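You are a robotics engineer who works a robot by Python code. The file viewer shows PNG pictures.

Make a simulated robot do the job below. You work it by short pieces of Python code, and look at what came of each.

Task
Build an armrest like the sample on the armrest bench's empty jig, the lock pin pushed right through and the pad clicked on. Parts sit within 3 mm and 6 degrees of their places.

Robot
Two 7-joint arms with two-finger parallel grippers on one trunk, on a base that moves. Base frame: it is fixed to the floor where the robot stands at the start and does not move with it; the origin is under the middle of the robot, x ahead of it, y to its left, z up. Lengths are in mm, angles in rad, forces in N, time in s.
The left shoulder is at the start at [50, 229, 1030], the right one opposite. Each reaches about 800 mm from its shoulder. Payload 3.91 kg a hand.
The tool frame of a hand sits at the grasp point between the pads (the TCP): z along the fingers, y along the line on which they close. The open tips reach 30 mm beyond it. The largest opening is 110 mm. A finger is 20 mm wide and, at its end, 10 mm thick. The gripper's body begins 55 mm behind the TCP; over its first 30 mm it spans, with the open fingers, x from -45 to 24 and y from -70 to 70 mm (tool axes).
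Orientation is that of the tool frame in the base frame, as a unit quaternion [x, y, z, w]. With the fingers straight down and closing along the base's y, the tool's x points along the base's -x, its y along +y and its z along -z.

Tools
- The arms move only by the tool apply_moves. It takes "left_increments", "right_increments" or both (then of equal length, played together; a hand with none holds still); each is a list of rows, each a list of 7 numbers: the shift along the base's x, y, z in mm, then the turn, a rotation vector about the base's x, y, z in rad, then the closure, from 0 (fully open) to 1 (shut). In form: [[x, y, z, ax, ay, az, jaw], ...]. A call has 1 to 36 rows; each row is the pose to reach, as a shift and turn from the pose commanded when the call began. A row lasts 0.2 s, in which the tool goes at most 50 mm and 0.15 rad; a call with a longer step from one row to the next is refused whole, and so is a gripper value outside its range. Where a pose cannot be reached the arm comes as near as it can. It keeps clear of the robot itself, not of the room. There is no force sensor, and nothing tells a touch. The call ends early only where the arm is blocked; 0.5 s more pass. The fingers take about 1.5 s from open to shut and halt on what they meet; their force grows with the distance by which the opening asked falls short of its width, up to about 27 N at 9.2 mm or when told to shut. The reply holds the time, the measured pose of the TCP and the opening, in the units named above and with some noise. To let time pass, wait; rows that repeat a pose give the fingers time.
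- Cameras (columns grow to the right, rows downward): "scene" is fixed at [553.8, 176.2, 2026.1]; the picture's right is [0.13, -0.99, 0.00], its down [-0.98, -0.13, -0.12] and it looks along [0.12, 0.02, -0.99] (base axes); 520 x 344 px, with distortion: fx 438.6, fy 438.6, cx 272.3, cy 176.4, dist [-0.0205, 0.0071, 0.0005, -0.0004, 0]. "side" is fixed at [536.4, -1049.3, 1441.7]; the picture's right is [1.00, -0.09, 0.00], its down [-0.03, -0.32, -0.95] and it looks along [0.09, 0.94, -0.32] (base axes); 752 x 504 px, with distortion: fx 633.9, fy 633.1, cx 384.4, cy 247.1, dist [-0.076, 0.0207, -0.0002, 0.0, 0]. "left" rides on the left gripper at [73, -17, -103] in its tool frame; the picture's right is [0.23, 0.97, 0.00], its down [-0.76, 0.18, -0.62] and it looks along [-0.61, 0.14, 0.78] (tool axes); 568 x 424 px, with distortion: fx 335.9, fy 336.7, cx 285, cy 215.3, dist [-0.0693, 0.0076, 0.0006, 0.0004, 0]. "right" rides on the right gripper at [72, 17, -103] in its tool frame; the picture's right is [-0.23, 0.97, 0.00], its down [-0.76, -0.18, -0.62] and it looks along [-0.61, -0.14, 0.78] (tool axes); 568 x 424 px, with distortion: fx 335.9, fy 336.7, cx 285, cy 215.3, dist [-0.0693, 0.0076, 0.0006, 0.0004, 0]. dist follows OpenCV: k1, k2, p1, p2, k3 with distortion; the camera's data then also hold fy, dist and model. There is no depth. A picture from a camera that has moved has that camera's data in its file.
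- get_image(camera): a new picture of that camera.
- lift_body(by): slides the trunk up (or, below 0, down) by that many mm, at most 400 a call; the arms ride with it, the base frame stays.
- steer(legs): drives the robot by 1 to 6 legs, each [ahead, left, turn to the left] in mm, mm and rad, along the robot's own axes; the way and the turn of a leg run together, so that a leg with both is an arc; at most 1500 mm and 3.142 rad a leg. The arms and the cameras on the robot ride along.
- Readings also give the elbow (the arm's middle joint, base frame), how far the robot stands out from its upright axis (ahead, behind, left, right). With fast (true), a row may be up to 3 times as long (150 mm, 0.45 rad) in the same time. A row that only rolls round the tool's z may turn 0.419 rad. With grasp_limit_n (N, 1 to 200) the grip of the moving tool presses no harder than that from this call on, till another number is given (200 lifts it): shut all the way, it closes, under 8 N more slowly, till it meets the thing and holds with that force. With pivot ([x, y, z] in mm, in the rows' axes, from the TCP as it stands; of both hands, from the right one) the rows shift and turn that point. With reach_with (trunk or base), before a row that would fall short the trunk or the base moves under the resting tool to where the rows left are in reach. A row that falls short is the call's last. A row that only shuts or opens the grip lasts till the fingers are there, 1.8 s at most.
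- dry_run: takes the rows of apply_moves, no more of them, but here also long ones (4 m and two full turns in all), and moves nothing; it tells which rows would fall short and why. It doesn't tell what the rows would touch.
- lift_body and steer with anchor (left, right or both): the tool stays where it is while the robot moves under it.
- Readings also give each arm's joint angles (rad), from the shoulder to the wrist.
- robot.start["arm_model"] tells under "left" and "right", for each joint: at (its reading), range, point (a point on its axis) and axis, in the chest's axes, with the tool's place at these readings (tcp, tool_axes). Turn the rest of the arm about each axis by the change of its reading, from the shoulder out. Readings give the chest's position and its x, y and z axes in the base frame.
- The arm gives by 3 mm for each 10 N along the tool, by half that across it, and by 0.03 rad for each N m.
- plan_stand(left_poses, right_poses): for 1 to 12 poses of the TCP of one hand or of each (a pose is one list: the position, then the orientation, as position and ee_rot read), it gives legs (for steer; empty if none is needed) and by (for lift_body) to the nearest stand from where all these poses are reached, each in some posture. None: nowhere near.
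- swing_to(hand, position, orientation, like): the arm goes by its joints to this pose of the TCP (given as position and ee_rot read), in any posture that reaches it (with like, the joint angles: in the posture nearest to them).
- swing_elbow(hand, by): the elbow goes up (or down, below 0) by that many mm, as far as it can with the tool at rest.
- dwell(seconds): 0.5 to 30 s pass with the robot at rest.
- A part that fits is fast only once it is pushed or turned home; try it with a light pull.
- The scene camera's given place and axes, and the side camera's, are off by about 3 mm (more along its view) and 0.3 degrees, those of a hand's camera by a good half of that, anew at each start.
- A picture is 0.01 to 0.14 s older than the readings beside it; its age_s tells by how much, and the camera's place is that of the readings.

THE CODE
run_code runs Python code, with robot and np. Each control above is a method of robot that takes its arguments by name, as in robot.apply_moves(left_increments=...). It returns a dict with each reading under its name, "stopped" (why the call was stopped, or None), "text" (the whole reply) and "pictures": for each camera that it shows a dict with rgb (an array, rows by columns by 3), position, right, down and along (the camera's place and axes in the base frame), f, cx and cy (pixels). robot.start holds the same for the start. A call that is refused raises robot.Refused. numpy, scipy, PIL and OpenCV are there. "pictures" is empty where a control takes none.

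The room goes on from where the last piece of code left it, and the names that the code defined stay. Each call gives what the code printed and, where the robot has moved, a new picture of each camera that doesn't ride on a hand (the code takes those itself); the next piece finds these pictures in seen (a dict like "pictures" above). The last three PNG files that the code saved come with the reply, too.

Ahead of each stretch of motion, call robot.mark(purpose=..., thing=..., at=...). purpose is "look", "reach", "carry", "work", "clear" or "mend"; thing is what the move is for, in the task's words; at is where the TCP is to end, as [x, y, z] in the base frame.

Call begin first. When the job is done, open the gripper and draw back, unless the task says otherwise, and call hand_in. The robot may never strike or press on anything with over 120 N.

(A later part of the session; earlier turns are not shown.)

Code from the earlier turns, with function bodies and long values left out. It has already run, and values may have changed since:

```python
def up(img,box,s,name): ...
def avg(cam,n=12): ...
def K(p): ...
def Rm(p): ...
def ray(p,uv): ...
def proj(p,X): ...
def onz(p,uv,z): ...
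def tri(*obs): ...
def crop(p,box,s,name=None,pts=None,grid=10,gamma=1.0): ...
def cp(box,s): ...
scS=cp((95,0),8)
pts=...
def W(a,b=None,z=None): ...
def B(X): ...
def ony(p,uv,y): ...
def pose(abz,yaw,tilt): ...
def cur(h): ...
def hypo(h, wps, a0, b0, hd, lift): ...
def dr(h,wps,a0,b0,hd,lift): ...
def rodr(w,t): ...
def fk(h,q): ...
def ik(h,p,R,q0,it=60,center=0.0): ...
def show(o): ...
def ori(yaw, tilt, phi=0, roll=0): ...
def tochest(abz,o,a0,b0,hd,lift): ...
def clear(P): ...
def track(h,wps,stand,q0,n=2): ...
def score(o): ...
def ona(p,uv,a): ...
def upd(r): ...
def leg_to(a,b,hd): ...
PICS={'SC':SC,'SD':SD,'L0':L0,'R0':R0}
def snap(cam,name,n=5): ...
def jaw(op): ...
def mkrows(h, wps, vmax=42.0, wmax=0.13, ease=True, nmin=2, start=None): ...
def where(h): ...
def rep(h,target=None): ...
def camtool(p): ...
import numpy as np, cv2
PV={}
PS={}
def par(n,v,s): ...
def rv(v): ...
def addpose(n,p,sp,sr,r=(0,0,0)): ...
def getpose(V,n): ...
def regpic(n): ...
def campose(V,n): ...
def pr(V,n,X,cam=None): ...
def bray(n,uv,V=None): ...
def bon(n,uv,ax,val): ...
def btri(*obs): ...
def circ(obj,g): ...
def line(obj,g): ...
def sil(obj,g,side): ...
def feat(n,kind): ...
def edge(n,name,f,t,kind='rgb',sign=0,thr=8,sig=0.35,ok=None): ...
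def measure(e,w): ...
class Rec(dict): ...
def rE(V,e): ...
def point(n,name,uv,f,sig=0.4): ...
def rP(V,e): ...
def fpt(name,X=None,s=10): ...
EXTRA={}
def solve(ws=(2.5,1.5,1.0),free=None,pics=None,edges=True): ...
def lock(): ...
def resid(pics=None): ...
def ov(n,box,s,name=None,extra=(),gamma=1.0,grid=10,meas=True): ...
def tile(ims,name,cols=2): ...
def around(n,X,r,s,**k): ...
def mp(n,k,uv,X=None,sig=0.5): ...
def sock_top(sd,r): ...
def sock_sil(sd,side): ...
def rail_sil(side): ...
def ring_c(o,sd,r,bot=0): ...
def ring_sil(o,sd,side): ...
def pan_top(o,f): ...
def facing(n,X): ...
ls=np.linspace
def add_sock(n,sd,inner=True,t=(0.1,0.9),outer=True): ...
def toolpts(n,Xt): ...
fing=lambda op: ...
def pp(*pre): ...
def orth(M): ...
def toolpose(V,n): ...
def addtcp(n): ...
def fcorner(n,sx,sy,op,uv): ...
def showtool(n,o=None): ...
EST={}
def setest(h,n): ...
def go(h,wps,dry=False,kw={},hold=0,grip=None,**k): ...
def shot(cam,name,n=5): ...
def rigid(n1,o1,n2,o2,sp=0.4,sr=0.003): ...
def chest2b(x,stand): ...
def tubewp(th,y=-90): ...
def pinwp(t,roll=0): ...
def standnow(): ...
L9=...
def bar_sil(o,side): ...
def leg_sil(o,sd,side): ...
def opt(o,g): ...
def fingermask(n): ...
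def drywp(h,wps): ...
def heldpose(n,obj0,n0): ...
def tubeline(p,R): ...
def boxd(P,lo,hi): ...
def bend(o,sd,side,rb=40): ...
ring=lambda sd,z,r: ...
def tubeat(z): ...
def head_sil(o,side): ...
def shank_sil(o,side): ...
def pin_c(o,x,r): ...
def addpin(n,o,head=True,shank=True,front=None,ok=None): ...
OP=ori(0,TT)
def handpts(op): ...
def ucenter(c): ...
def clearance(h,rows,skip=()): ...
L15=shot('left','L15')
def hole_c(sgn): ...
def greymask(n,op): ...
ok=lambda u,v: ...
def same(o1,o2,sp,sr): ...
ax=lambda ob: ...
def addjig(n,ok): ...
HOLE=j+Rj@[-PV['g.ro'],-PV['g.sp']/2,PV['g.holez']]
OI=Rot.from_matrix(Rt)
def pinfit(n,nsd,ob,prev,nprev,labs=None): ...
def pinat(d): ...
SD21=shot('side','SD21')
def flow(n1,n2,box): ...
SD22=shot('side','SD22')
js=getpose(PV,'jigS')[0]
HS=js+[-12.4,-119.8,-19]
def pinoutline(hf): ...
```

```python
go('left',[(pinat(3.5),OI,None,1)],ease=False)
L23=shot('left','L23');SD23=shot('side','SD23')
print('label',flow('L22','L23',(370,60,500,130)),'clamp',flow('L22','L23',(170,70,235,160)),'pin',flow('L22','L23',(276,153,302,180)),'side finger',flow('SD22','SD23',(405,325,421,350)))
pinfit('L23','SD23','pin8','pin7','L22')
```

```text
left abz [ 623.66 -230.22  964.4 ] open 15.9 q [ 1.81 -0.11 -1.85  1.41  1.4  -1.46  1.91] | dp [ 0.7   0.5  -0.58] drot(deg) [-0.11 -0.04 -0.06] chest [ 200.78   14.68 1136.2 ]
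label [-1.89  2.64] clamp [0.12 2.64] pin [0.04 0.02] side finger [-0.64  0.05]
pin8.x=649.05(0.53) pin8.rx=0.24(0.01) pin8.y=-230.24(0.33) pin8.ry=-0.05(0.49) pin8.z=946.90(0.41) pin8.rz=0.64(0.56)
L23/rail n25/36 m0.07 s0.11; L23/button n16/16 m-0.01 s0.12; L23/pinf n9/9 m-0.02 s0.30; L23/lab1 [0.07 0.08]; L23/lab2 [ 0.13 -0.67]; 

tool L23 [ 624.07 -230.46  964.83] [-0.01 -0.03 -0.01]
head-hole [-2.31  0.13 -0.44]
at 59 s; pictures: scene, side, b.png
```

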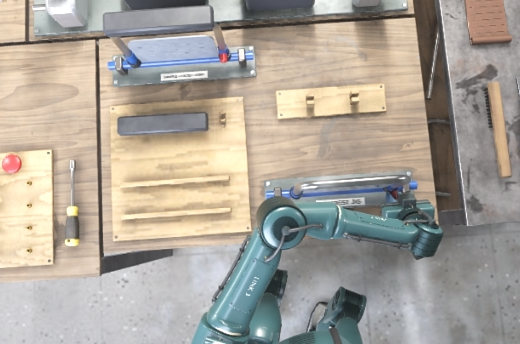

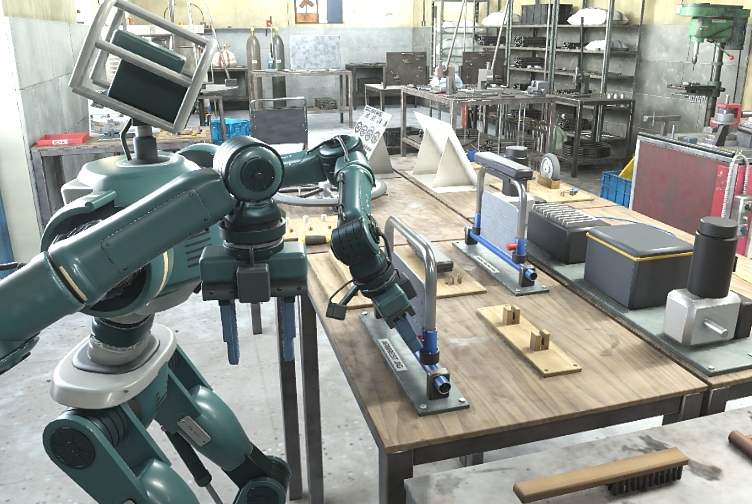

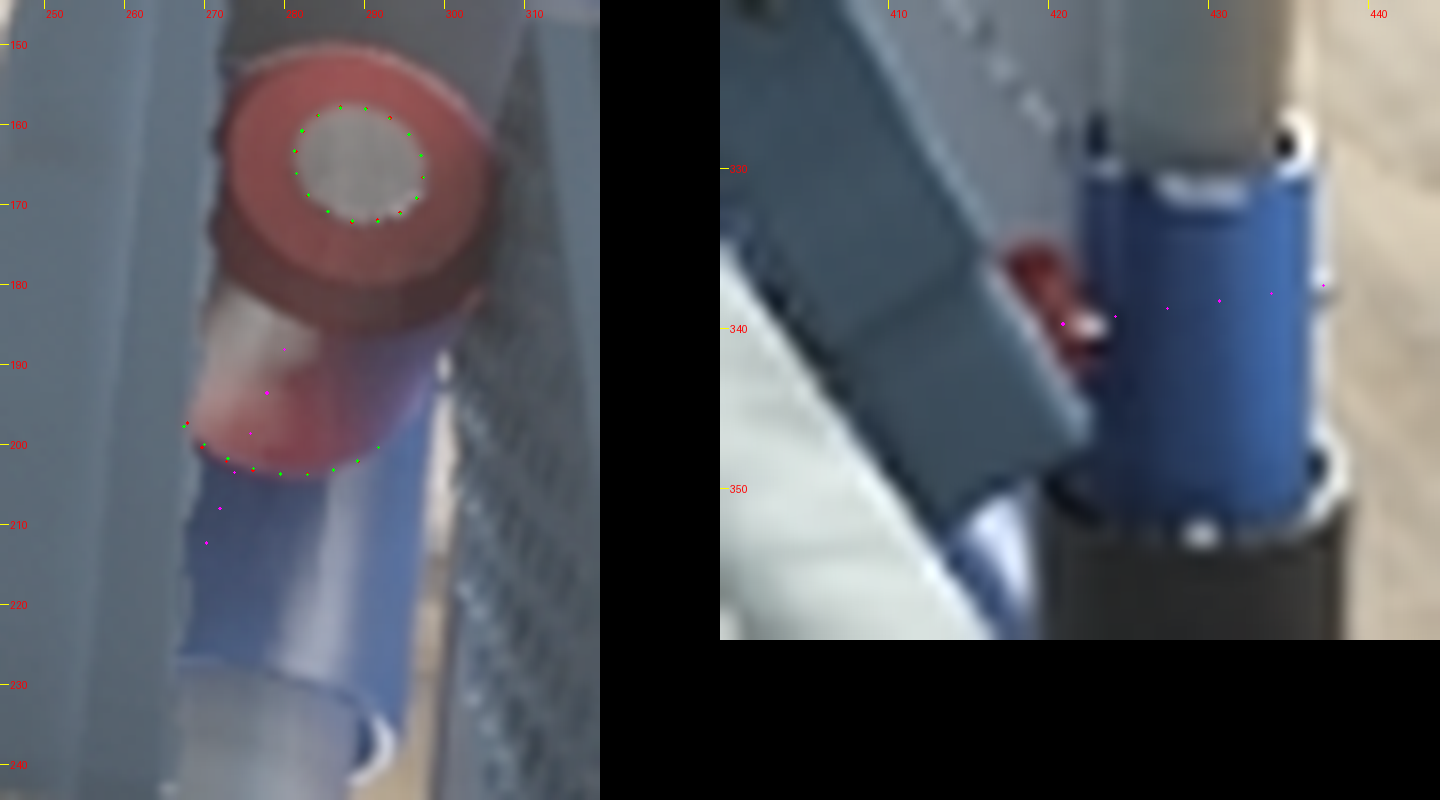

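```python
go('left',[(pinat(-7.5),OI,None,2.5)],ease=False)
L24=shot('left','L24');SD24=shot('side','SD24')
print('vs first stop: label',flow('L21','L24',(370,60,500,130)),'pin',flow('L21','L24',(276,153,302,180)),'side finger',flow('SD21','SD24',(405,325,421,350)))
pinfit('L24','SD24','pin9','pin6','L21')
```

```text
left abz [ 627.54 -230.17  963.7 ] open 15.9 q [ 1.8  -0.11 -1.84  1.4   1.4  -1.46  1.88] | dp [-6.41  0.55 -1.28] drot(deg) [ 0.07  0.42 -0.15] chest [ 200.48   14.23 1137.1 ]
vs first stop: label [0.18 1.08] pin [ 0.02 -0.06] side finger [-0.12  0.13]
pin9.x=653.32(0.52) pin9.rx=0.28(0.01) pin9.y=-229.84(0.32) pin9.ry=1.13(0.48) pin9.z=946.60(0.41) pin9.rz=0.56(0.55)
L24/rail n24/36 m0.10 s0.14; L24/button n16/16 m-0.04 s0.09; L24/pinf n9/9 m-0.01 s0.24; L24/lab1 [ 0.11 -0.01]; L24/lab2 [ 0.13 -0.72]; 

tool L24 [ 628.45 -230.07  965.03] [ 0.09  0.37 -0.17]
head-hole [ 1.97  0.53 -0.75]
at 60 s; pictures: scene, side, b.png
```

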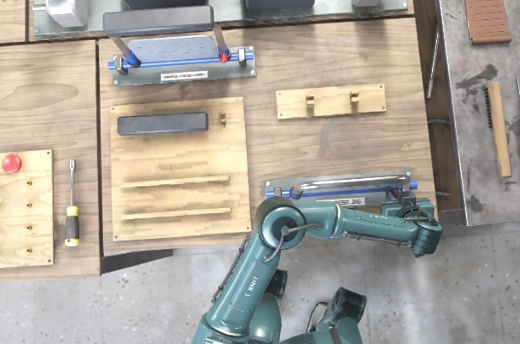

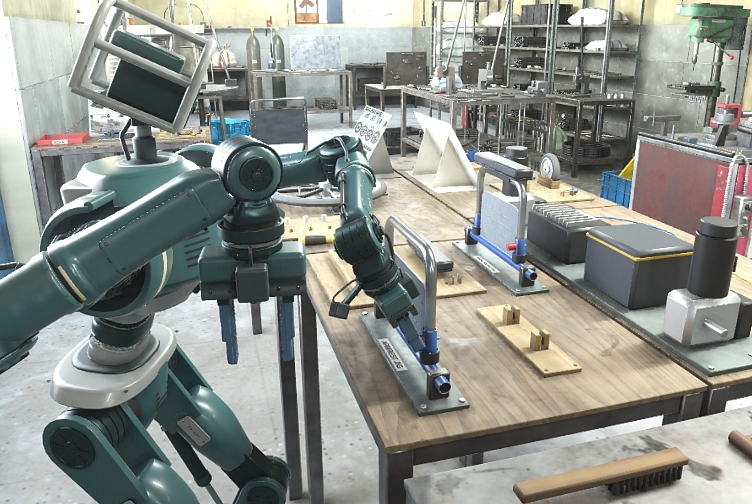

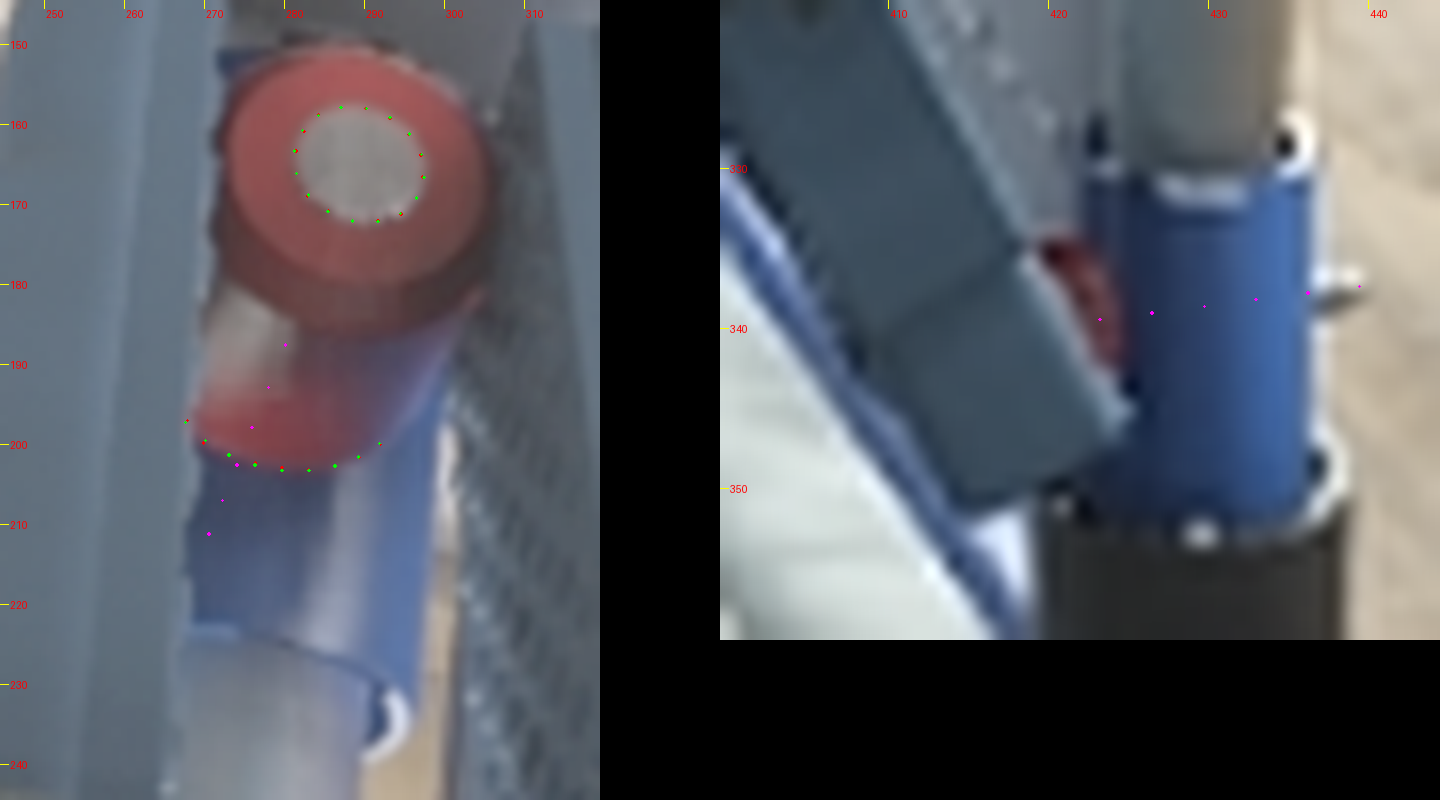

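```python
go('left',[(pinat(3.0),OI,None,2.7)],ease=False)
L25=shot('left','L25');SD25=shot('side','SD25')
pinfit('L25','SD25','pin10','pin7','L22')
```

```text
left abz [ 624.29 -231.16  966.8 ] open 15.9 q [ 1.8  -0.11 -1.84  1.41  1.39 -1.46  1.9 ] | dp [ 0.83 -0.44  1.82] drot(deg) [ 0.01  0.06 -0.03] chest [ 201.34   14.47 1136.2 ]
pin10.x=648.80(0.53) pin10.rx=0.21(0.01) pin10.y=-230.60(0.33) pin10.ry=-0.01(0.49) pin10.z=948.50(0.41) pin10.rz=0.50(0.56)
L25/rail n25/36 m0.05 s0.16; L25/button n16/16 m-0.02 s0.10; L25/pinf n9/9 m0.05 s0.29; L25/lab1 [0.11 0.3 ]; L25/lab2 [ 0.02 -0.4 ]; 

tool L25 [ 623.83 -230.76  966.45] [ 0.    0.   -0.11]
head-hole [-2.56 -0.23  1.16]
at 62 s; pictures: scene, side, b.png
```

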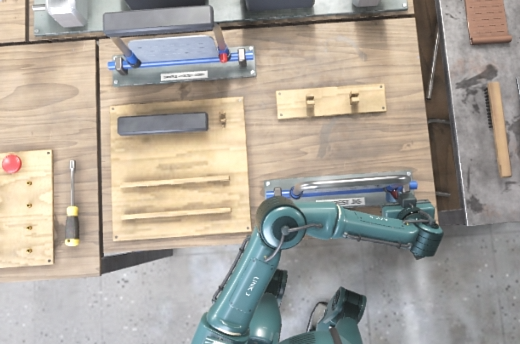

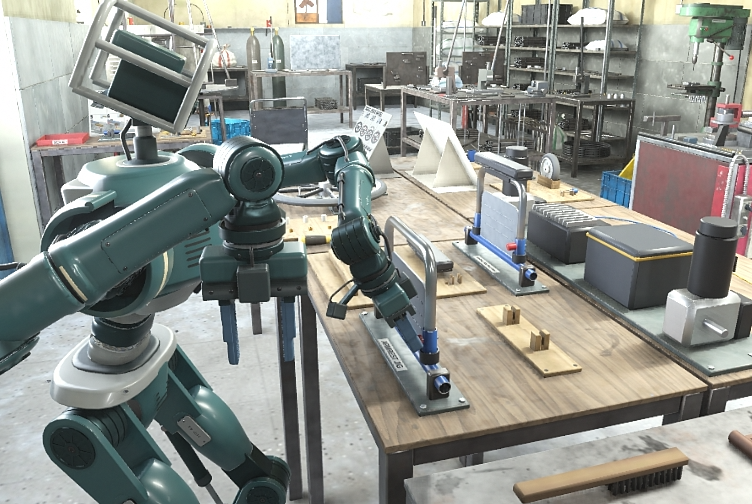

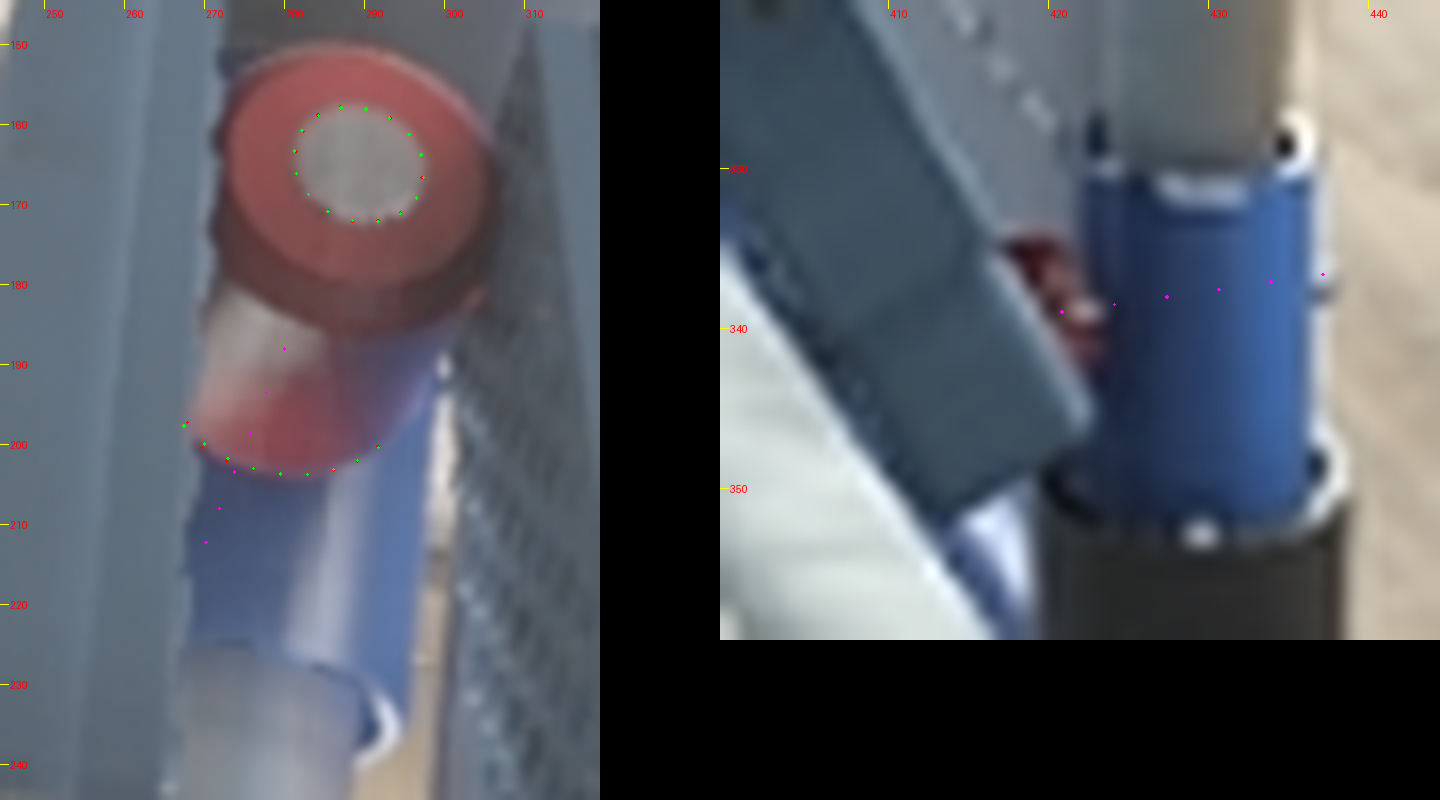

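```python
go('left',[(pinat(-2.0)+[0,0,-0.4],OI,None,1.8)],ease=False,grip=jaw(34))
robot.mark(purpose='clear',thing='lock pin',at=[float(x) for x in W(578,-225,995)])
go('left',[(pinat(22)+[0,0,6],OI,None,14),((578,-215,995),OP,45,30)])
L26=shot('left','L26');SD26=shot('side','SD26');SC26=shot('scene','SC26')
tile([ov('SD26',(404,322,448,354),16,extra=pinoutline(HOLE),grid=5),ov('SD26',(498,230,530,262),16,extra=pinoutline(HS),grid=5)],'a.png')
ov('L26',(150,60,400,260),5,'b.png',extra=pinoutline(HOLE),gamma=0.7)
tile([crop(L15,(330,110,568,260),6),crop(L9,(320,0,520,230),4)],'c.png',1)
```

```text
left abz [ 629.35 -231.35  964.7 ] open 34.4 q [ 1.8  -0.11 -1.84  1.4   1.39 -1.46  1.89] | dp [ 0.89 -0.63  0.12] drot(deg) [ 0.01  0.06 -0.03] chest [ 201.25   14.49 1136.2 ]
left abz [ 578.45 -215.56  993.5 ] open 45.1 q [ 1.89 -0.1  -1.79  1.59  1.44 -1.53  2.03] | dp [ 0.45 -0.56 -1.5 ] drot(deg) [-0.31 -0.35 -0.15] chest [ 200.19   13.27 1134.1 ]
at 65 s; pictures: scene, side, a.png, b.png, c.png
```

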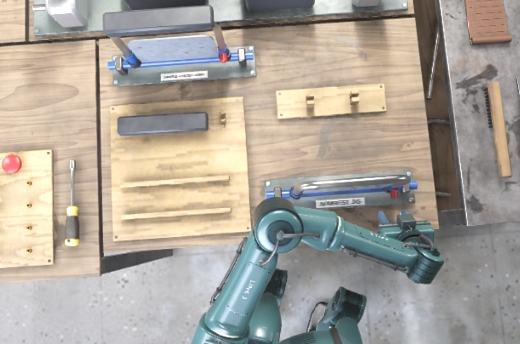

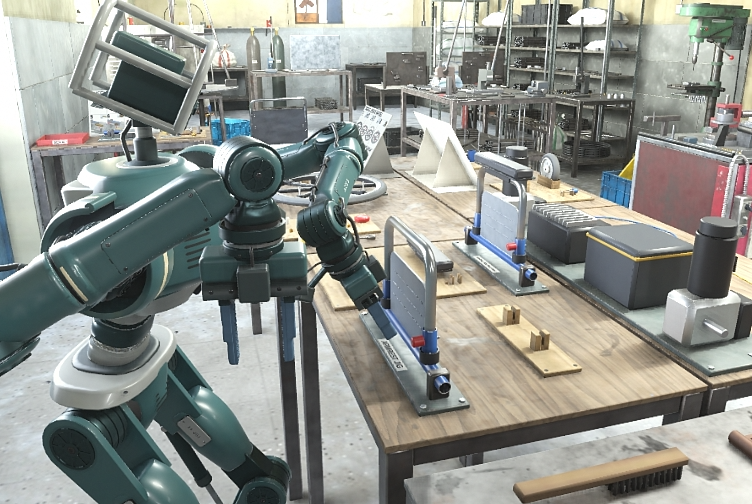

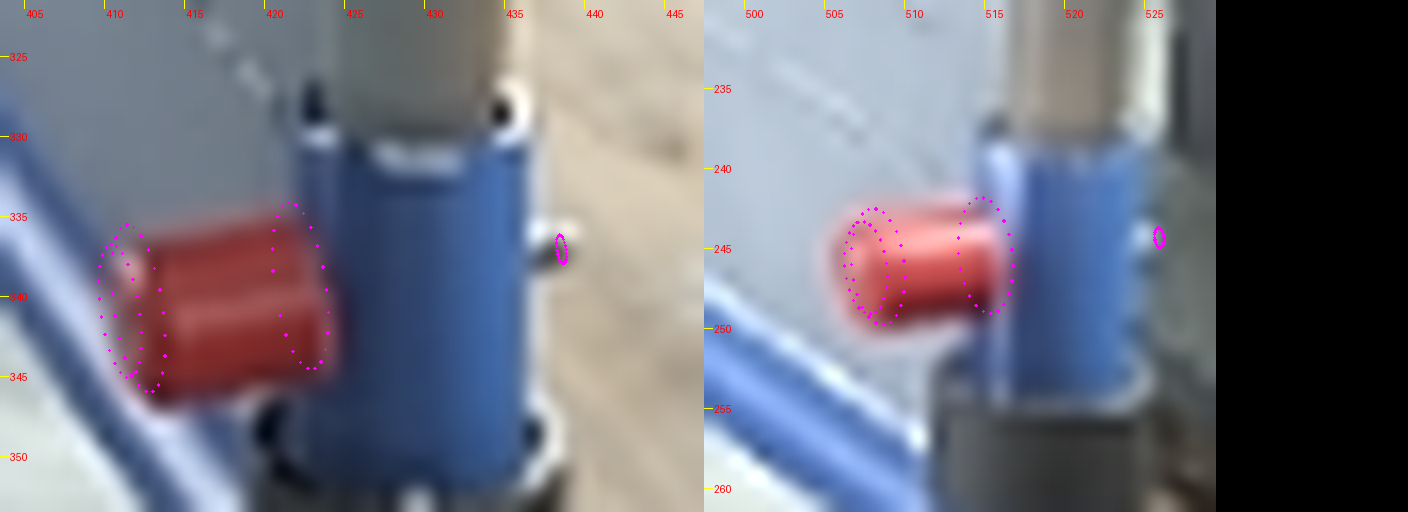

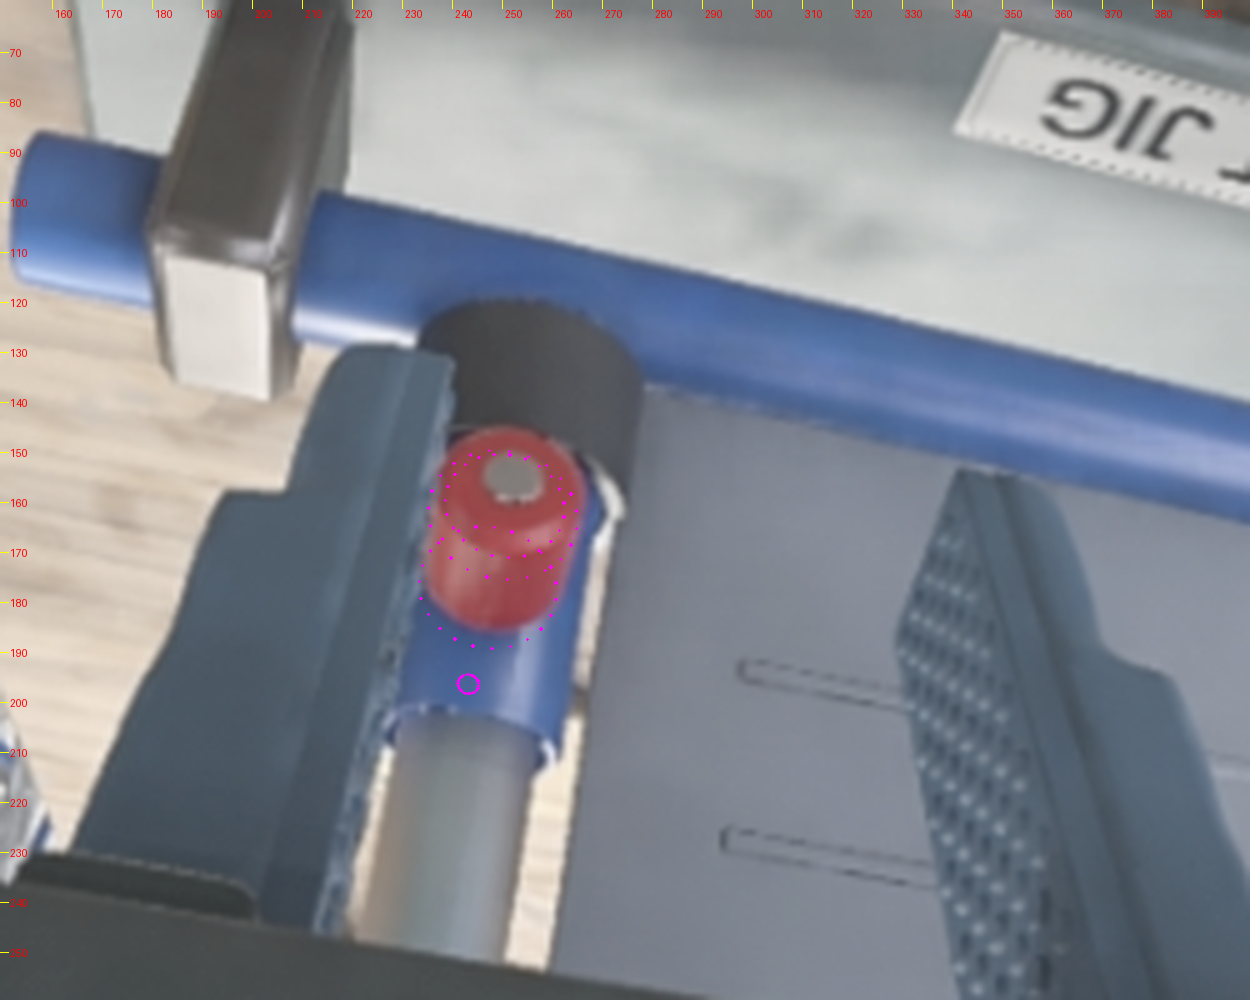

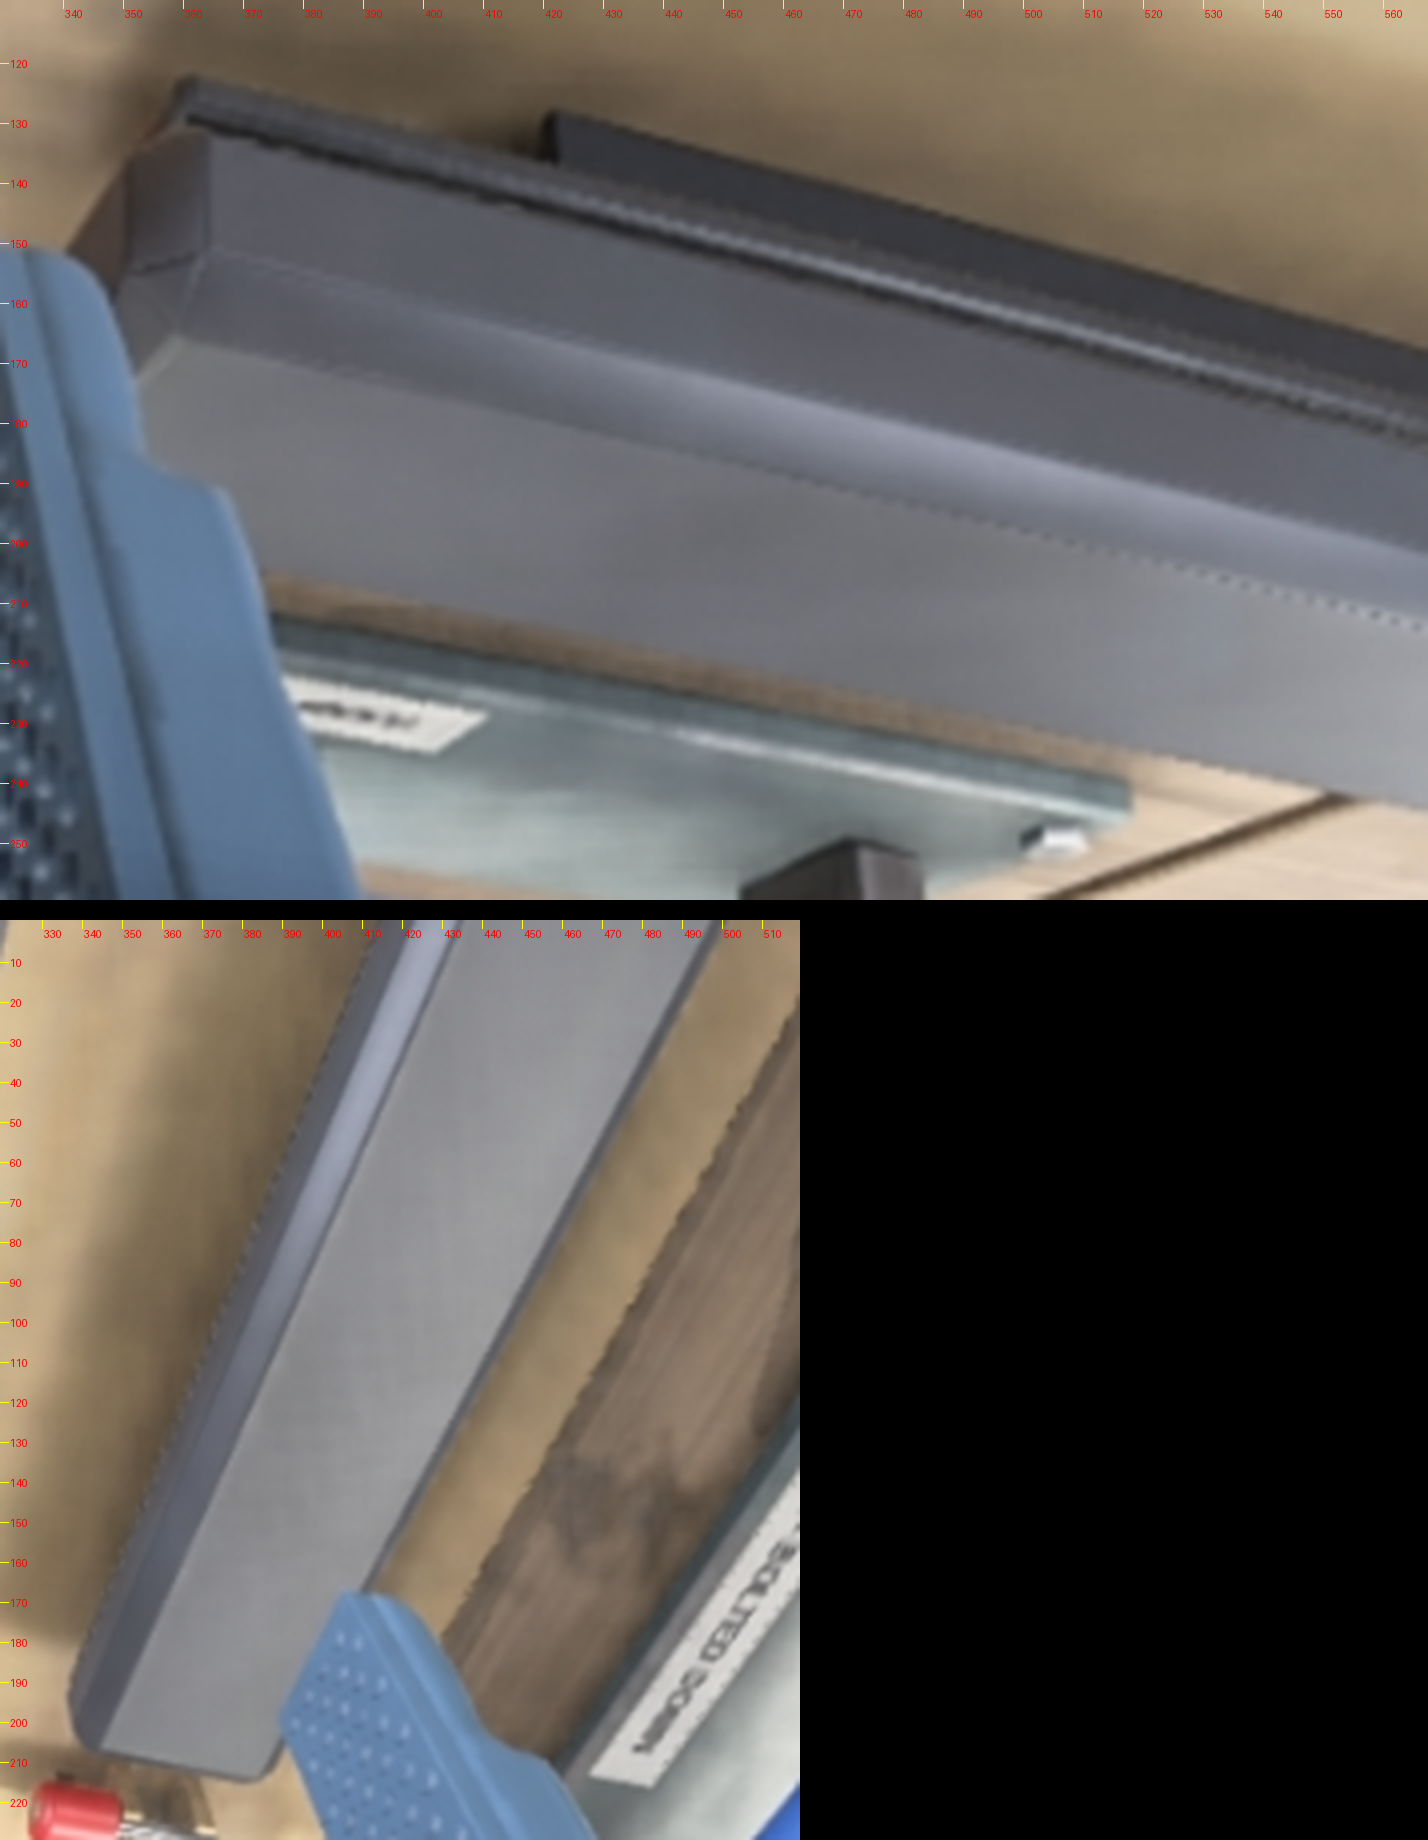

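```python
lock()
addpose('pad0',(874.5,343.5,902),4,(0.002,0.002,0.03),r=(0,0,np.radians(-1.2)))
addpose('padS',(1042,287.5,1133),4,(0.002,0.002,0.003))
for k,v,s in (('Wt',38,2),('Lt',226,3),('ch',6,1.5),('cw',13,3),('cl',80,6),('cz',42,3),('sz',19,3)): par('g.'+k,v,s)
def pcorner(o,sx,sy): return opt(o,lambda V:(sx*V['g.Wt']/2,sy*V['g.Lt']/2,0))
def padlong(o,sx,kind):
    def g(V):
        x,z={'top':(V['g.Wt']/2,0),'cham':(V['g.Wt']/2+V['g.ch'],-V['g.ch']),'bot':(V['g.Wt']/2+V['g.ch'],-V['g.sz']),'chan':(V['g.cw'],-V['g.cz'])}[kind]
        L=V['g.cl'] if kind=='chan' else V['g.Lt']/2
        return (sx*x,-L,z),(sx*x,L,z)
    return line(o,g)
def padend(o,sy,kind):
    def g(V):
        y,z={'top':(V['g.Lt']/2,0),'cham':(V['g.Lt']/2+V['g.ch'],-V['g.ch'])}[kind];return (-V['g.Wt']/2,sy*y,z),(V['g.Wt']/2,sy*y,z)
    return line(o,g)
c6=cp((330,110),6);c4b=cp((320,0),4)
point('L15','padNR',c6(179,336),pcorner('pad0',-1,-1),0.6);point('L9','padNR',c4b(101,826),pcorner('pad0',-1,-1),0.6);point('L9','padFR',c4b(255,860),pcorner('pad0',1,-1),1.0)
point('L15','chanNR',c6(556,110),opt('pad0',lambda V:(-V['g.cw'],-V['g.cl'],-V['g.cz'])),0.8)
point('L15','chamNR',c6(207,246),opt('pad0',lambda V:(-V['g.Wt']/2-V['g.ch'],-V['g.Lt']/2,-V['g.ch'])),0.8)
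point('L15','botNR',c6(210,137),opt('pad0',lambda V:(-V['g.Wt']/2-V['g.ch'],-V['g.Lt']/2,-V['g.sz'])),0.8)
for k,sx,sy in (('NR',-1,-1),('FR',1,-1),('NL',-1,1),('FL',1,1)):
    for n,i in (('SC',0),('SD',1)):
        point(n,'pad'+k,pts['padtop'+k][i],pcorner('pad0',sx,sy),0.8);point(n,'Spad'+k,pts['Spad'+k][i],pcorner('padS',sx,sy),0.8)
solve(ws=(1,),edges=False,free=['pad0','padS','g.Wt','g.Lt','g.c','g.sz']);pp('pad0','padS','g.Wt','g.Lt','g.c','g.sz')
def padwire(o):
    oc=None;return [padlong(o,sx,k)(PV,oc,ls(0,1,30)) for sx in(-1,1) for k in('top','cham','bot','chan')]+[padend(o,sy,k)(PV,oc,ls(0,1,8)) for sy in(-1,1) for k in('top','cham')]
tile([ov('L8',(265,95,465,170),7,extra=padwire('pad0')),ov('L15',(330,110,568,260),5.8,extra=padwire('pad0'))],'a.png',1)
tile([ov('L1',(10,125,240,230),6,extra=padwire('pad0')),ov('SC26',(95,0,225,45),10.5,extra=padwire('padS'))],'b.png',1)
```

```text
pad0.x=874.05(0.61) pad0.rx=-0.02(0.11) pad0.y=345.20(0.54) pad0.ry=0.01(0.11) pad0.z=902.55(0.43) pad0.rz=-1.00(0.28)
padS.x=1044.23(0.84) padS.rx=0.00(0.11) padS.y=290.12(0.91) padS.ry=-0.00(0.11) padS.z=1133.89(1.02) padS.rz=-0.10(0.15)
g.Wt=37.85(0.68)
g.Lt=227.50(1.02)
g.ch=5.84(0.33) g.cw=14.54(2.12) g.cl=69.51(1.68) g.cz=41.62(2.06)
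g.sz=17.90(0.61)
at 65 s; pictures: a.png, b.png
```

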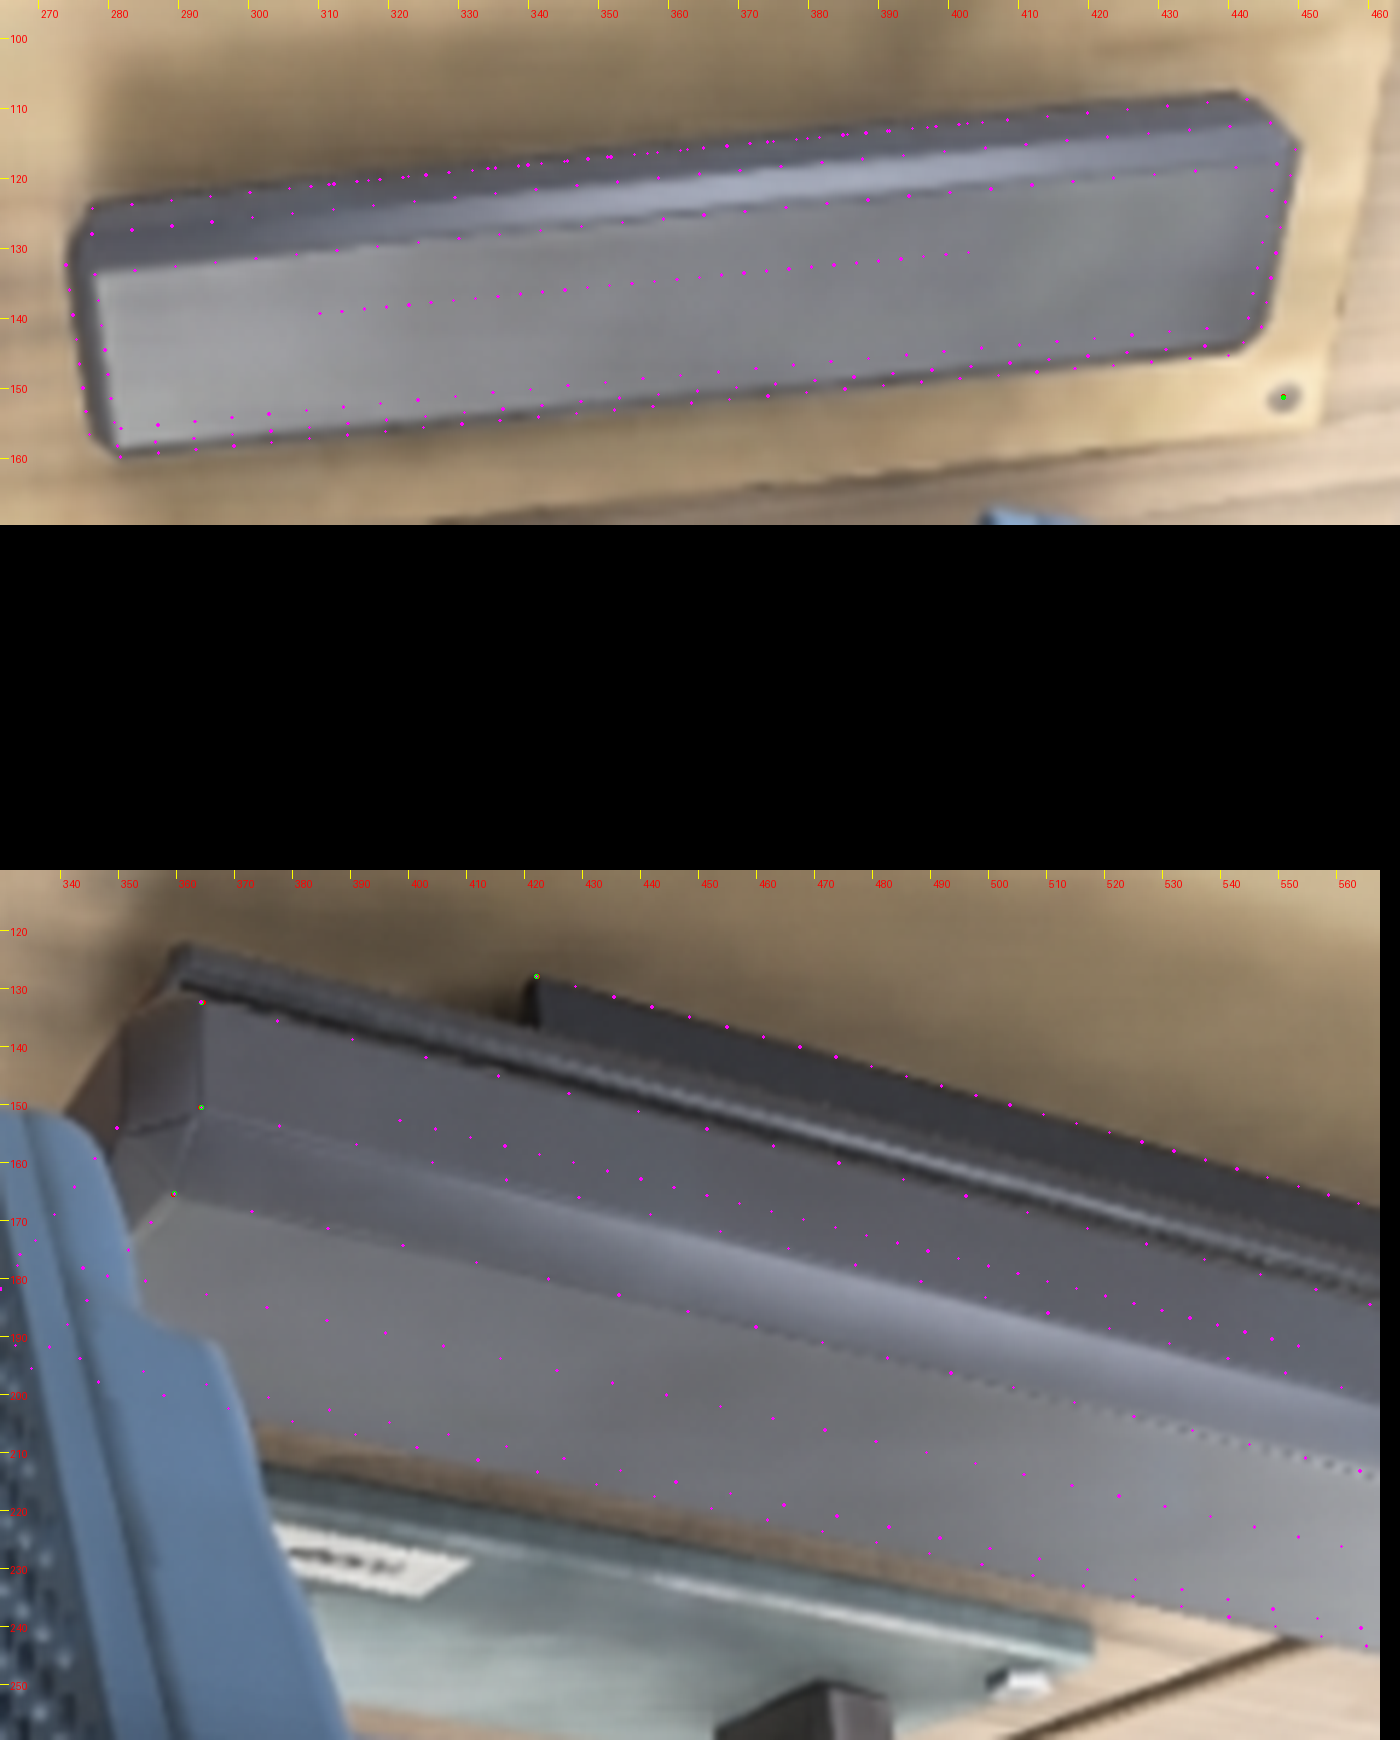

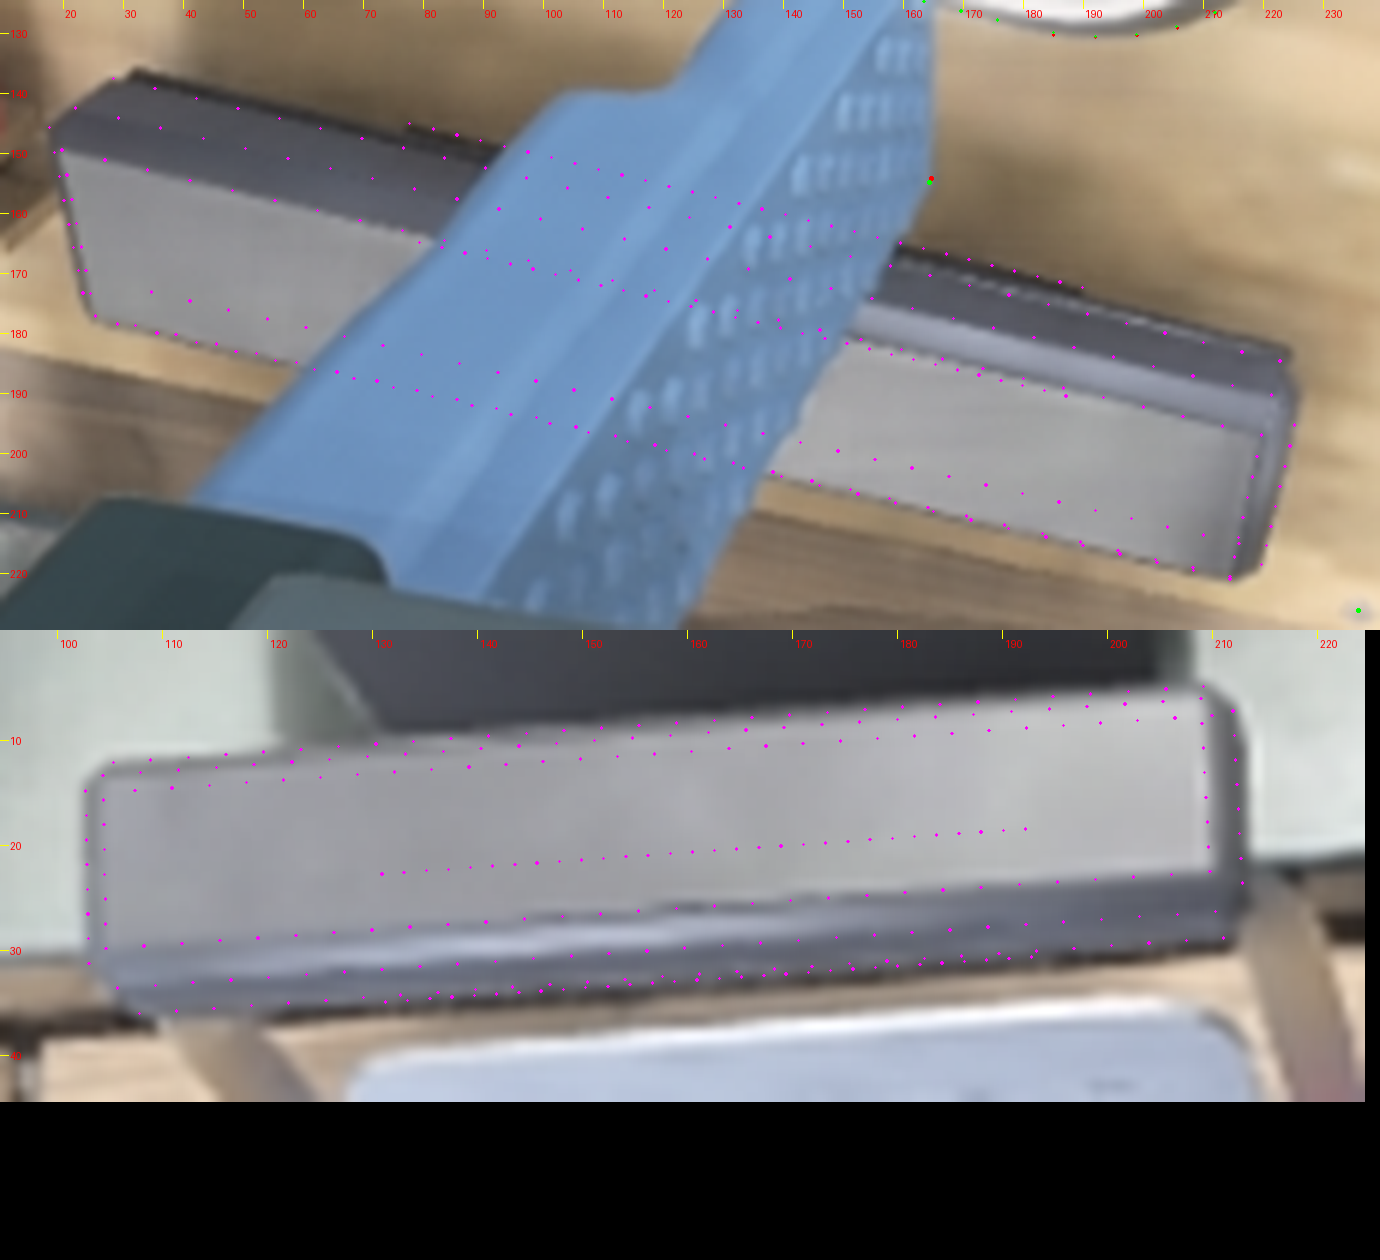

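```python
def addpad(n,o,items,ok=None,thr=5,sig=0.5):
    for it in items:
        if it[0]=='L': edge(n,o+str(it),padlong(o,it[1],it[2]),ls(0.03,0.97,24),'rgb',thr=thr,sig=sig,ok=ok)
        else: edge(n,o+str(it),padend(o,it[1],it[2]),ls(0.1,0.9,8),'rgb',thr=thr,sig=sig,ok=ok)
addpad('L8','pad0',[('L',-1,'top'),('L',1,'cham'),('E',-1,'top'),('E',-1,'cham'),('E',1,'cham')])
addpad('L1','pad0',[('L',-1,'top'),('L',1,'top'),('E',1,'cham'),('E',1,'top')],ok=fingermask('L1'))
addpad('L9','pad0',[('L',-1,'top'),('L',1,'cham'),('L',1,'top'),('E',-1,'top')],ok=greymask('L9',110),thr=3)
addpad('L15','pad0',[('L',1,'top'),('L',-1,'chan')],ok=greymask('L15',32),thr=3)
addpad('SC26','pad0',[('L',1,'cham'),('E',-1,'cham'),('E',1,'cham')])
addpad('SC26','padS',[('L',1,'cham'),('L',-1,'top'),('E',-1,'cham'),('E',-1,'top'),('E',1,'cham')],ok=lambda u,v:(u<120)|(u>207)|(v>20)|((u>135)&(u<200)))
addpad('SD26','padS',[('L',1,'top'),('L',-1,'top')]);addpad('SD26','pad0',[('L',1,'top')],ok=lambda u,v:u>438)
jb=lambda o,sx,sy:opt(o,lambda V:(sx*V['g.ba'],sy*V['g.bb'],V['g.bz']))
par('g.ba',34,2);par('g.bb',188.7,2);par('g.bz',-102,2)
def tie(name,pf,qf,s=0.3): EXTRA[name]=lambda V:(pf(V)-qf(V))/s
for k,sx,sy in (('boltNR',-1,-1),('boltFR',1,-1),('boltNL',-1,1),('boltFL',1,1)): tie('t'+k,fpt('p_'+k),jb('jig',sx,sy))
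tie('tSNR',fpt('p_SboltNR'),jb('jigS',-1,-1));PS['jigS.y']=5
point('SC','SboltNL',scS(167,656),jb('jigS',-1,1));point('SC','SboltFR',scS(1248,384),jb('jigS',1,-1));point('L15','SboltNL',c6(1056,842),jb('jigS',-1,1),1.0);point('SD7','SboltFR',(495+392/8-.5,225+492/8-.5),jb('jigS',1,-1))
solve(ws=(1.5,1.0));pp('jig.','jigS','pad0','padS','g.Wt','g.Lt','g.c','g.sz','g.b','tubS','scene')
print(getpose(PV,'padS')[0]-getpose(PV,'jigS')[0])
```

```text
jig.x=663.66(0.23) jig.rx=0.01(0.03) jig.y=-110.50(0.19) jig.ry=0.01(0.03) jig.z=966.09(0.32) jig.rz=-0.05(0.04)
jigS.x=1043.14(0.41) jigS.rx=0.00(0.01) jigS.y=288.24(0.55) jigS.ry=0.00(0.01) jigS.z=966.34(0.27) jigS.rz=0.09(0.09)
pad0.x=873.75(0.32) pad0.rx=0.08(0.09) pad0.y=345.05(0.31) pad0.ry=0.01(0.11) pad0.z=903.32(0.40) pad0.rz=-0.99(0.10)
padS.x=1043.72(0.64) padS.rx=0.05(0.10) padS.y=289.23(0.56) padS.ry=-0.01(0.11) padS.z=1135.03(0.71) padS.rz=-0.10(0.14)
g.Wt=37.92(0.19)
g.Lt=228.06(0.34)
g.ch=6.17(0.17) g.cw=14.87(2.09) g.cl=70.01(1.61) g.cz=42.06(2.03)
g.sz=17.97(0.57)
g.br=3.53(0.03) g.ba=34.09(0.21) g.bb=188.68(0.24) g.bz=-103.15(0.32)
tubS.x=1042.16(0.63) tubS.rx=-0.00(0.11) tubS.y=287.51(0.50) tubS.ry=0.00(0.11) tubS.z=1097.63(1.34) tubS.rz=0.00(0.11)
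scene.x=-3.74(1.81) scene.rx=-0.11(0.08) scene.y=2.44(1.60) scene.ry=-0.23(0.09) scene.z=-3.47(0.92) scene.rz=0.12(0.04)
[  0.58   0.98 168.69]
at 65 s; pictures: none, as the robot has not moved
```

```python
OD=ori(-91,0);GD=np.array([873.75,345.05,905.])
topad=[((575,-60,1020),ori(-10,26)),((610,110,1040),ori(-35,18)),((760,280,1030),ori(-75,5),76),(GD+[-8,-4,95],OD,76),(GD+[0,0,60],OD,76,25)]
rows=mkrows('left',topad,start=EST['left']);clearance('left',rows);print(len(rows))
O=ori(-90,0)
toU=[(GD,OD),(GD+[0,0,40],OD),((830,250,1080),O),((740,60,1185),O),((670,-100,1185),O),((663.7,-110.5,1160),O),((663.7,-110.5,1122),O),((663.7,-110.5,1200),O)]
drywp('left',topad+toU)
```

```text
['tube 56', 'panel 66', 'panel 67', 'panel 64', 'tube 54', 'tube 40', 'tube 47', 'tube 54', 'tube 70', 'tube 91', 'jig 102', 'jig 118', 'rests 119', 'rests 118', 'pad 111', 'pad 97', 'pad 86', 'pad 73', 'pad 57', 'pad 41', 'pad 34']
21
every row is in reach
at 65 s; pictures: scene, side
```

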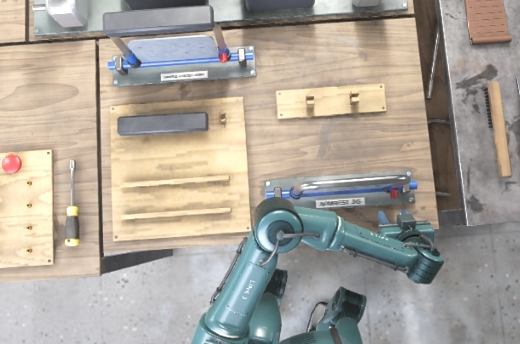

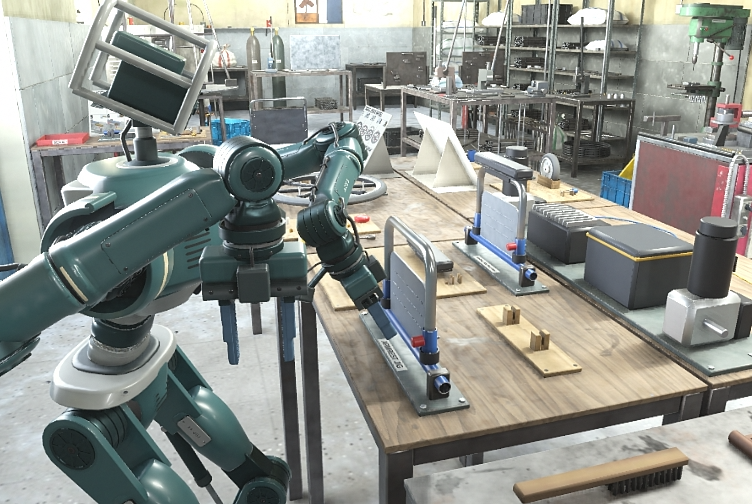

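```python
robot.mark(purpose='reach',thing='pad',at=[float(x) for x in W(GD)])
topad=[((575,-60,1020),ori(-10,26)),((610,110,1045),ori(-35,18)),((760,280,1050),ori(-75,5),76),(GD+[0,0,120],OD,76)]
go('left',topad)
L27=shot('left','L27')
ov('L27',(0,0,568,300),2.5,'a.png',extra=padwire('pad0'),grid=50)
```

```text
left abz [ 875.33  346.79 1024.  ] open 76.3 q [ 1.86  1.01 -1.82  0.86  1.69 -1.67 -1.39] | dp [ 1.58  1.74 -1.  ] drot(deg) [-0.11  0.5  -0.13] chest [ 200.39   13.23 1135.5 ]
at 69 s; pictures: scene, side, a.png
```

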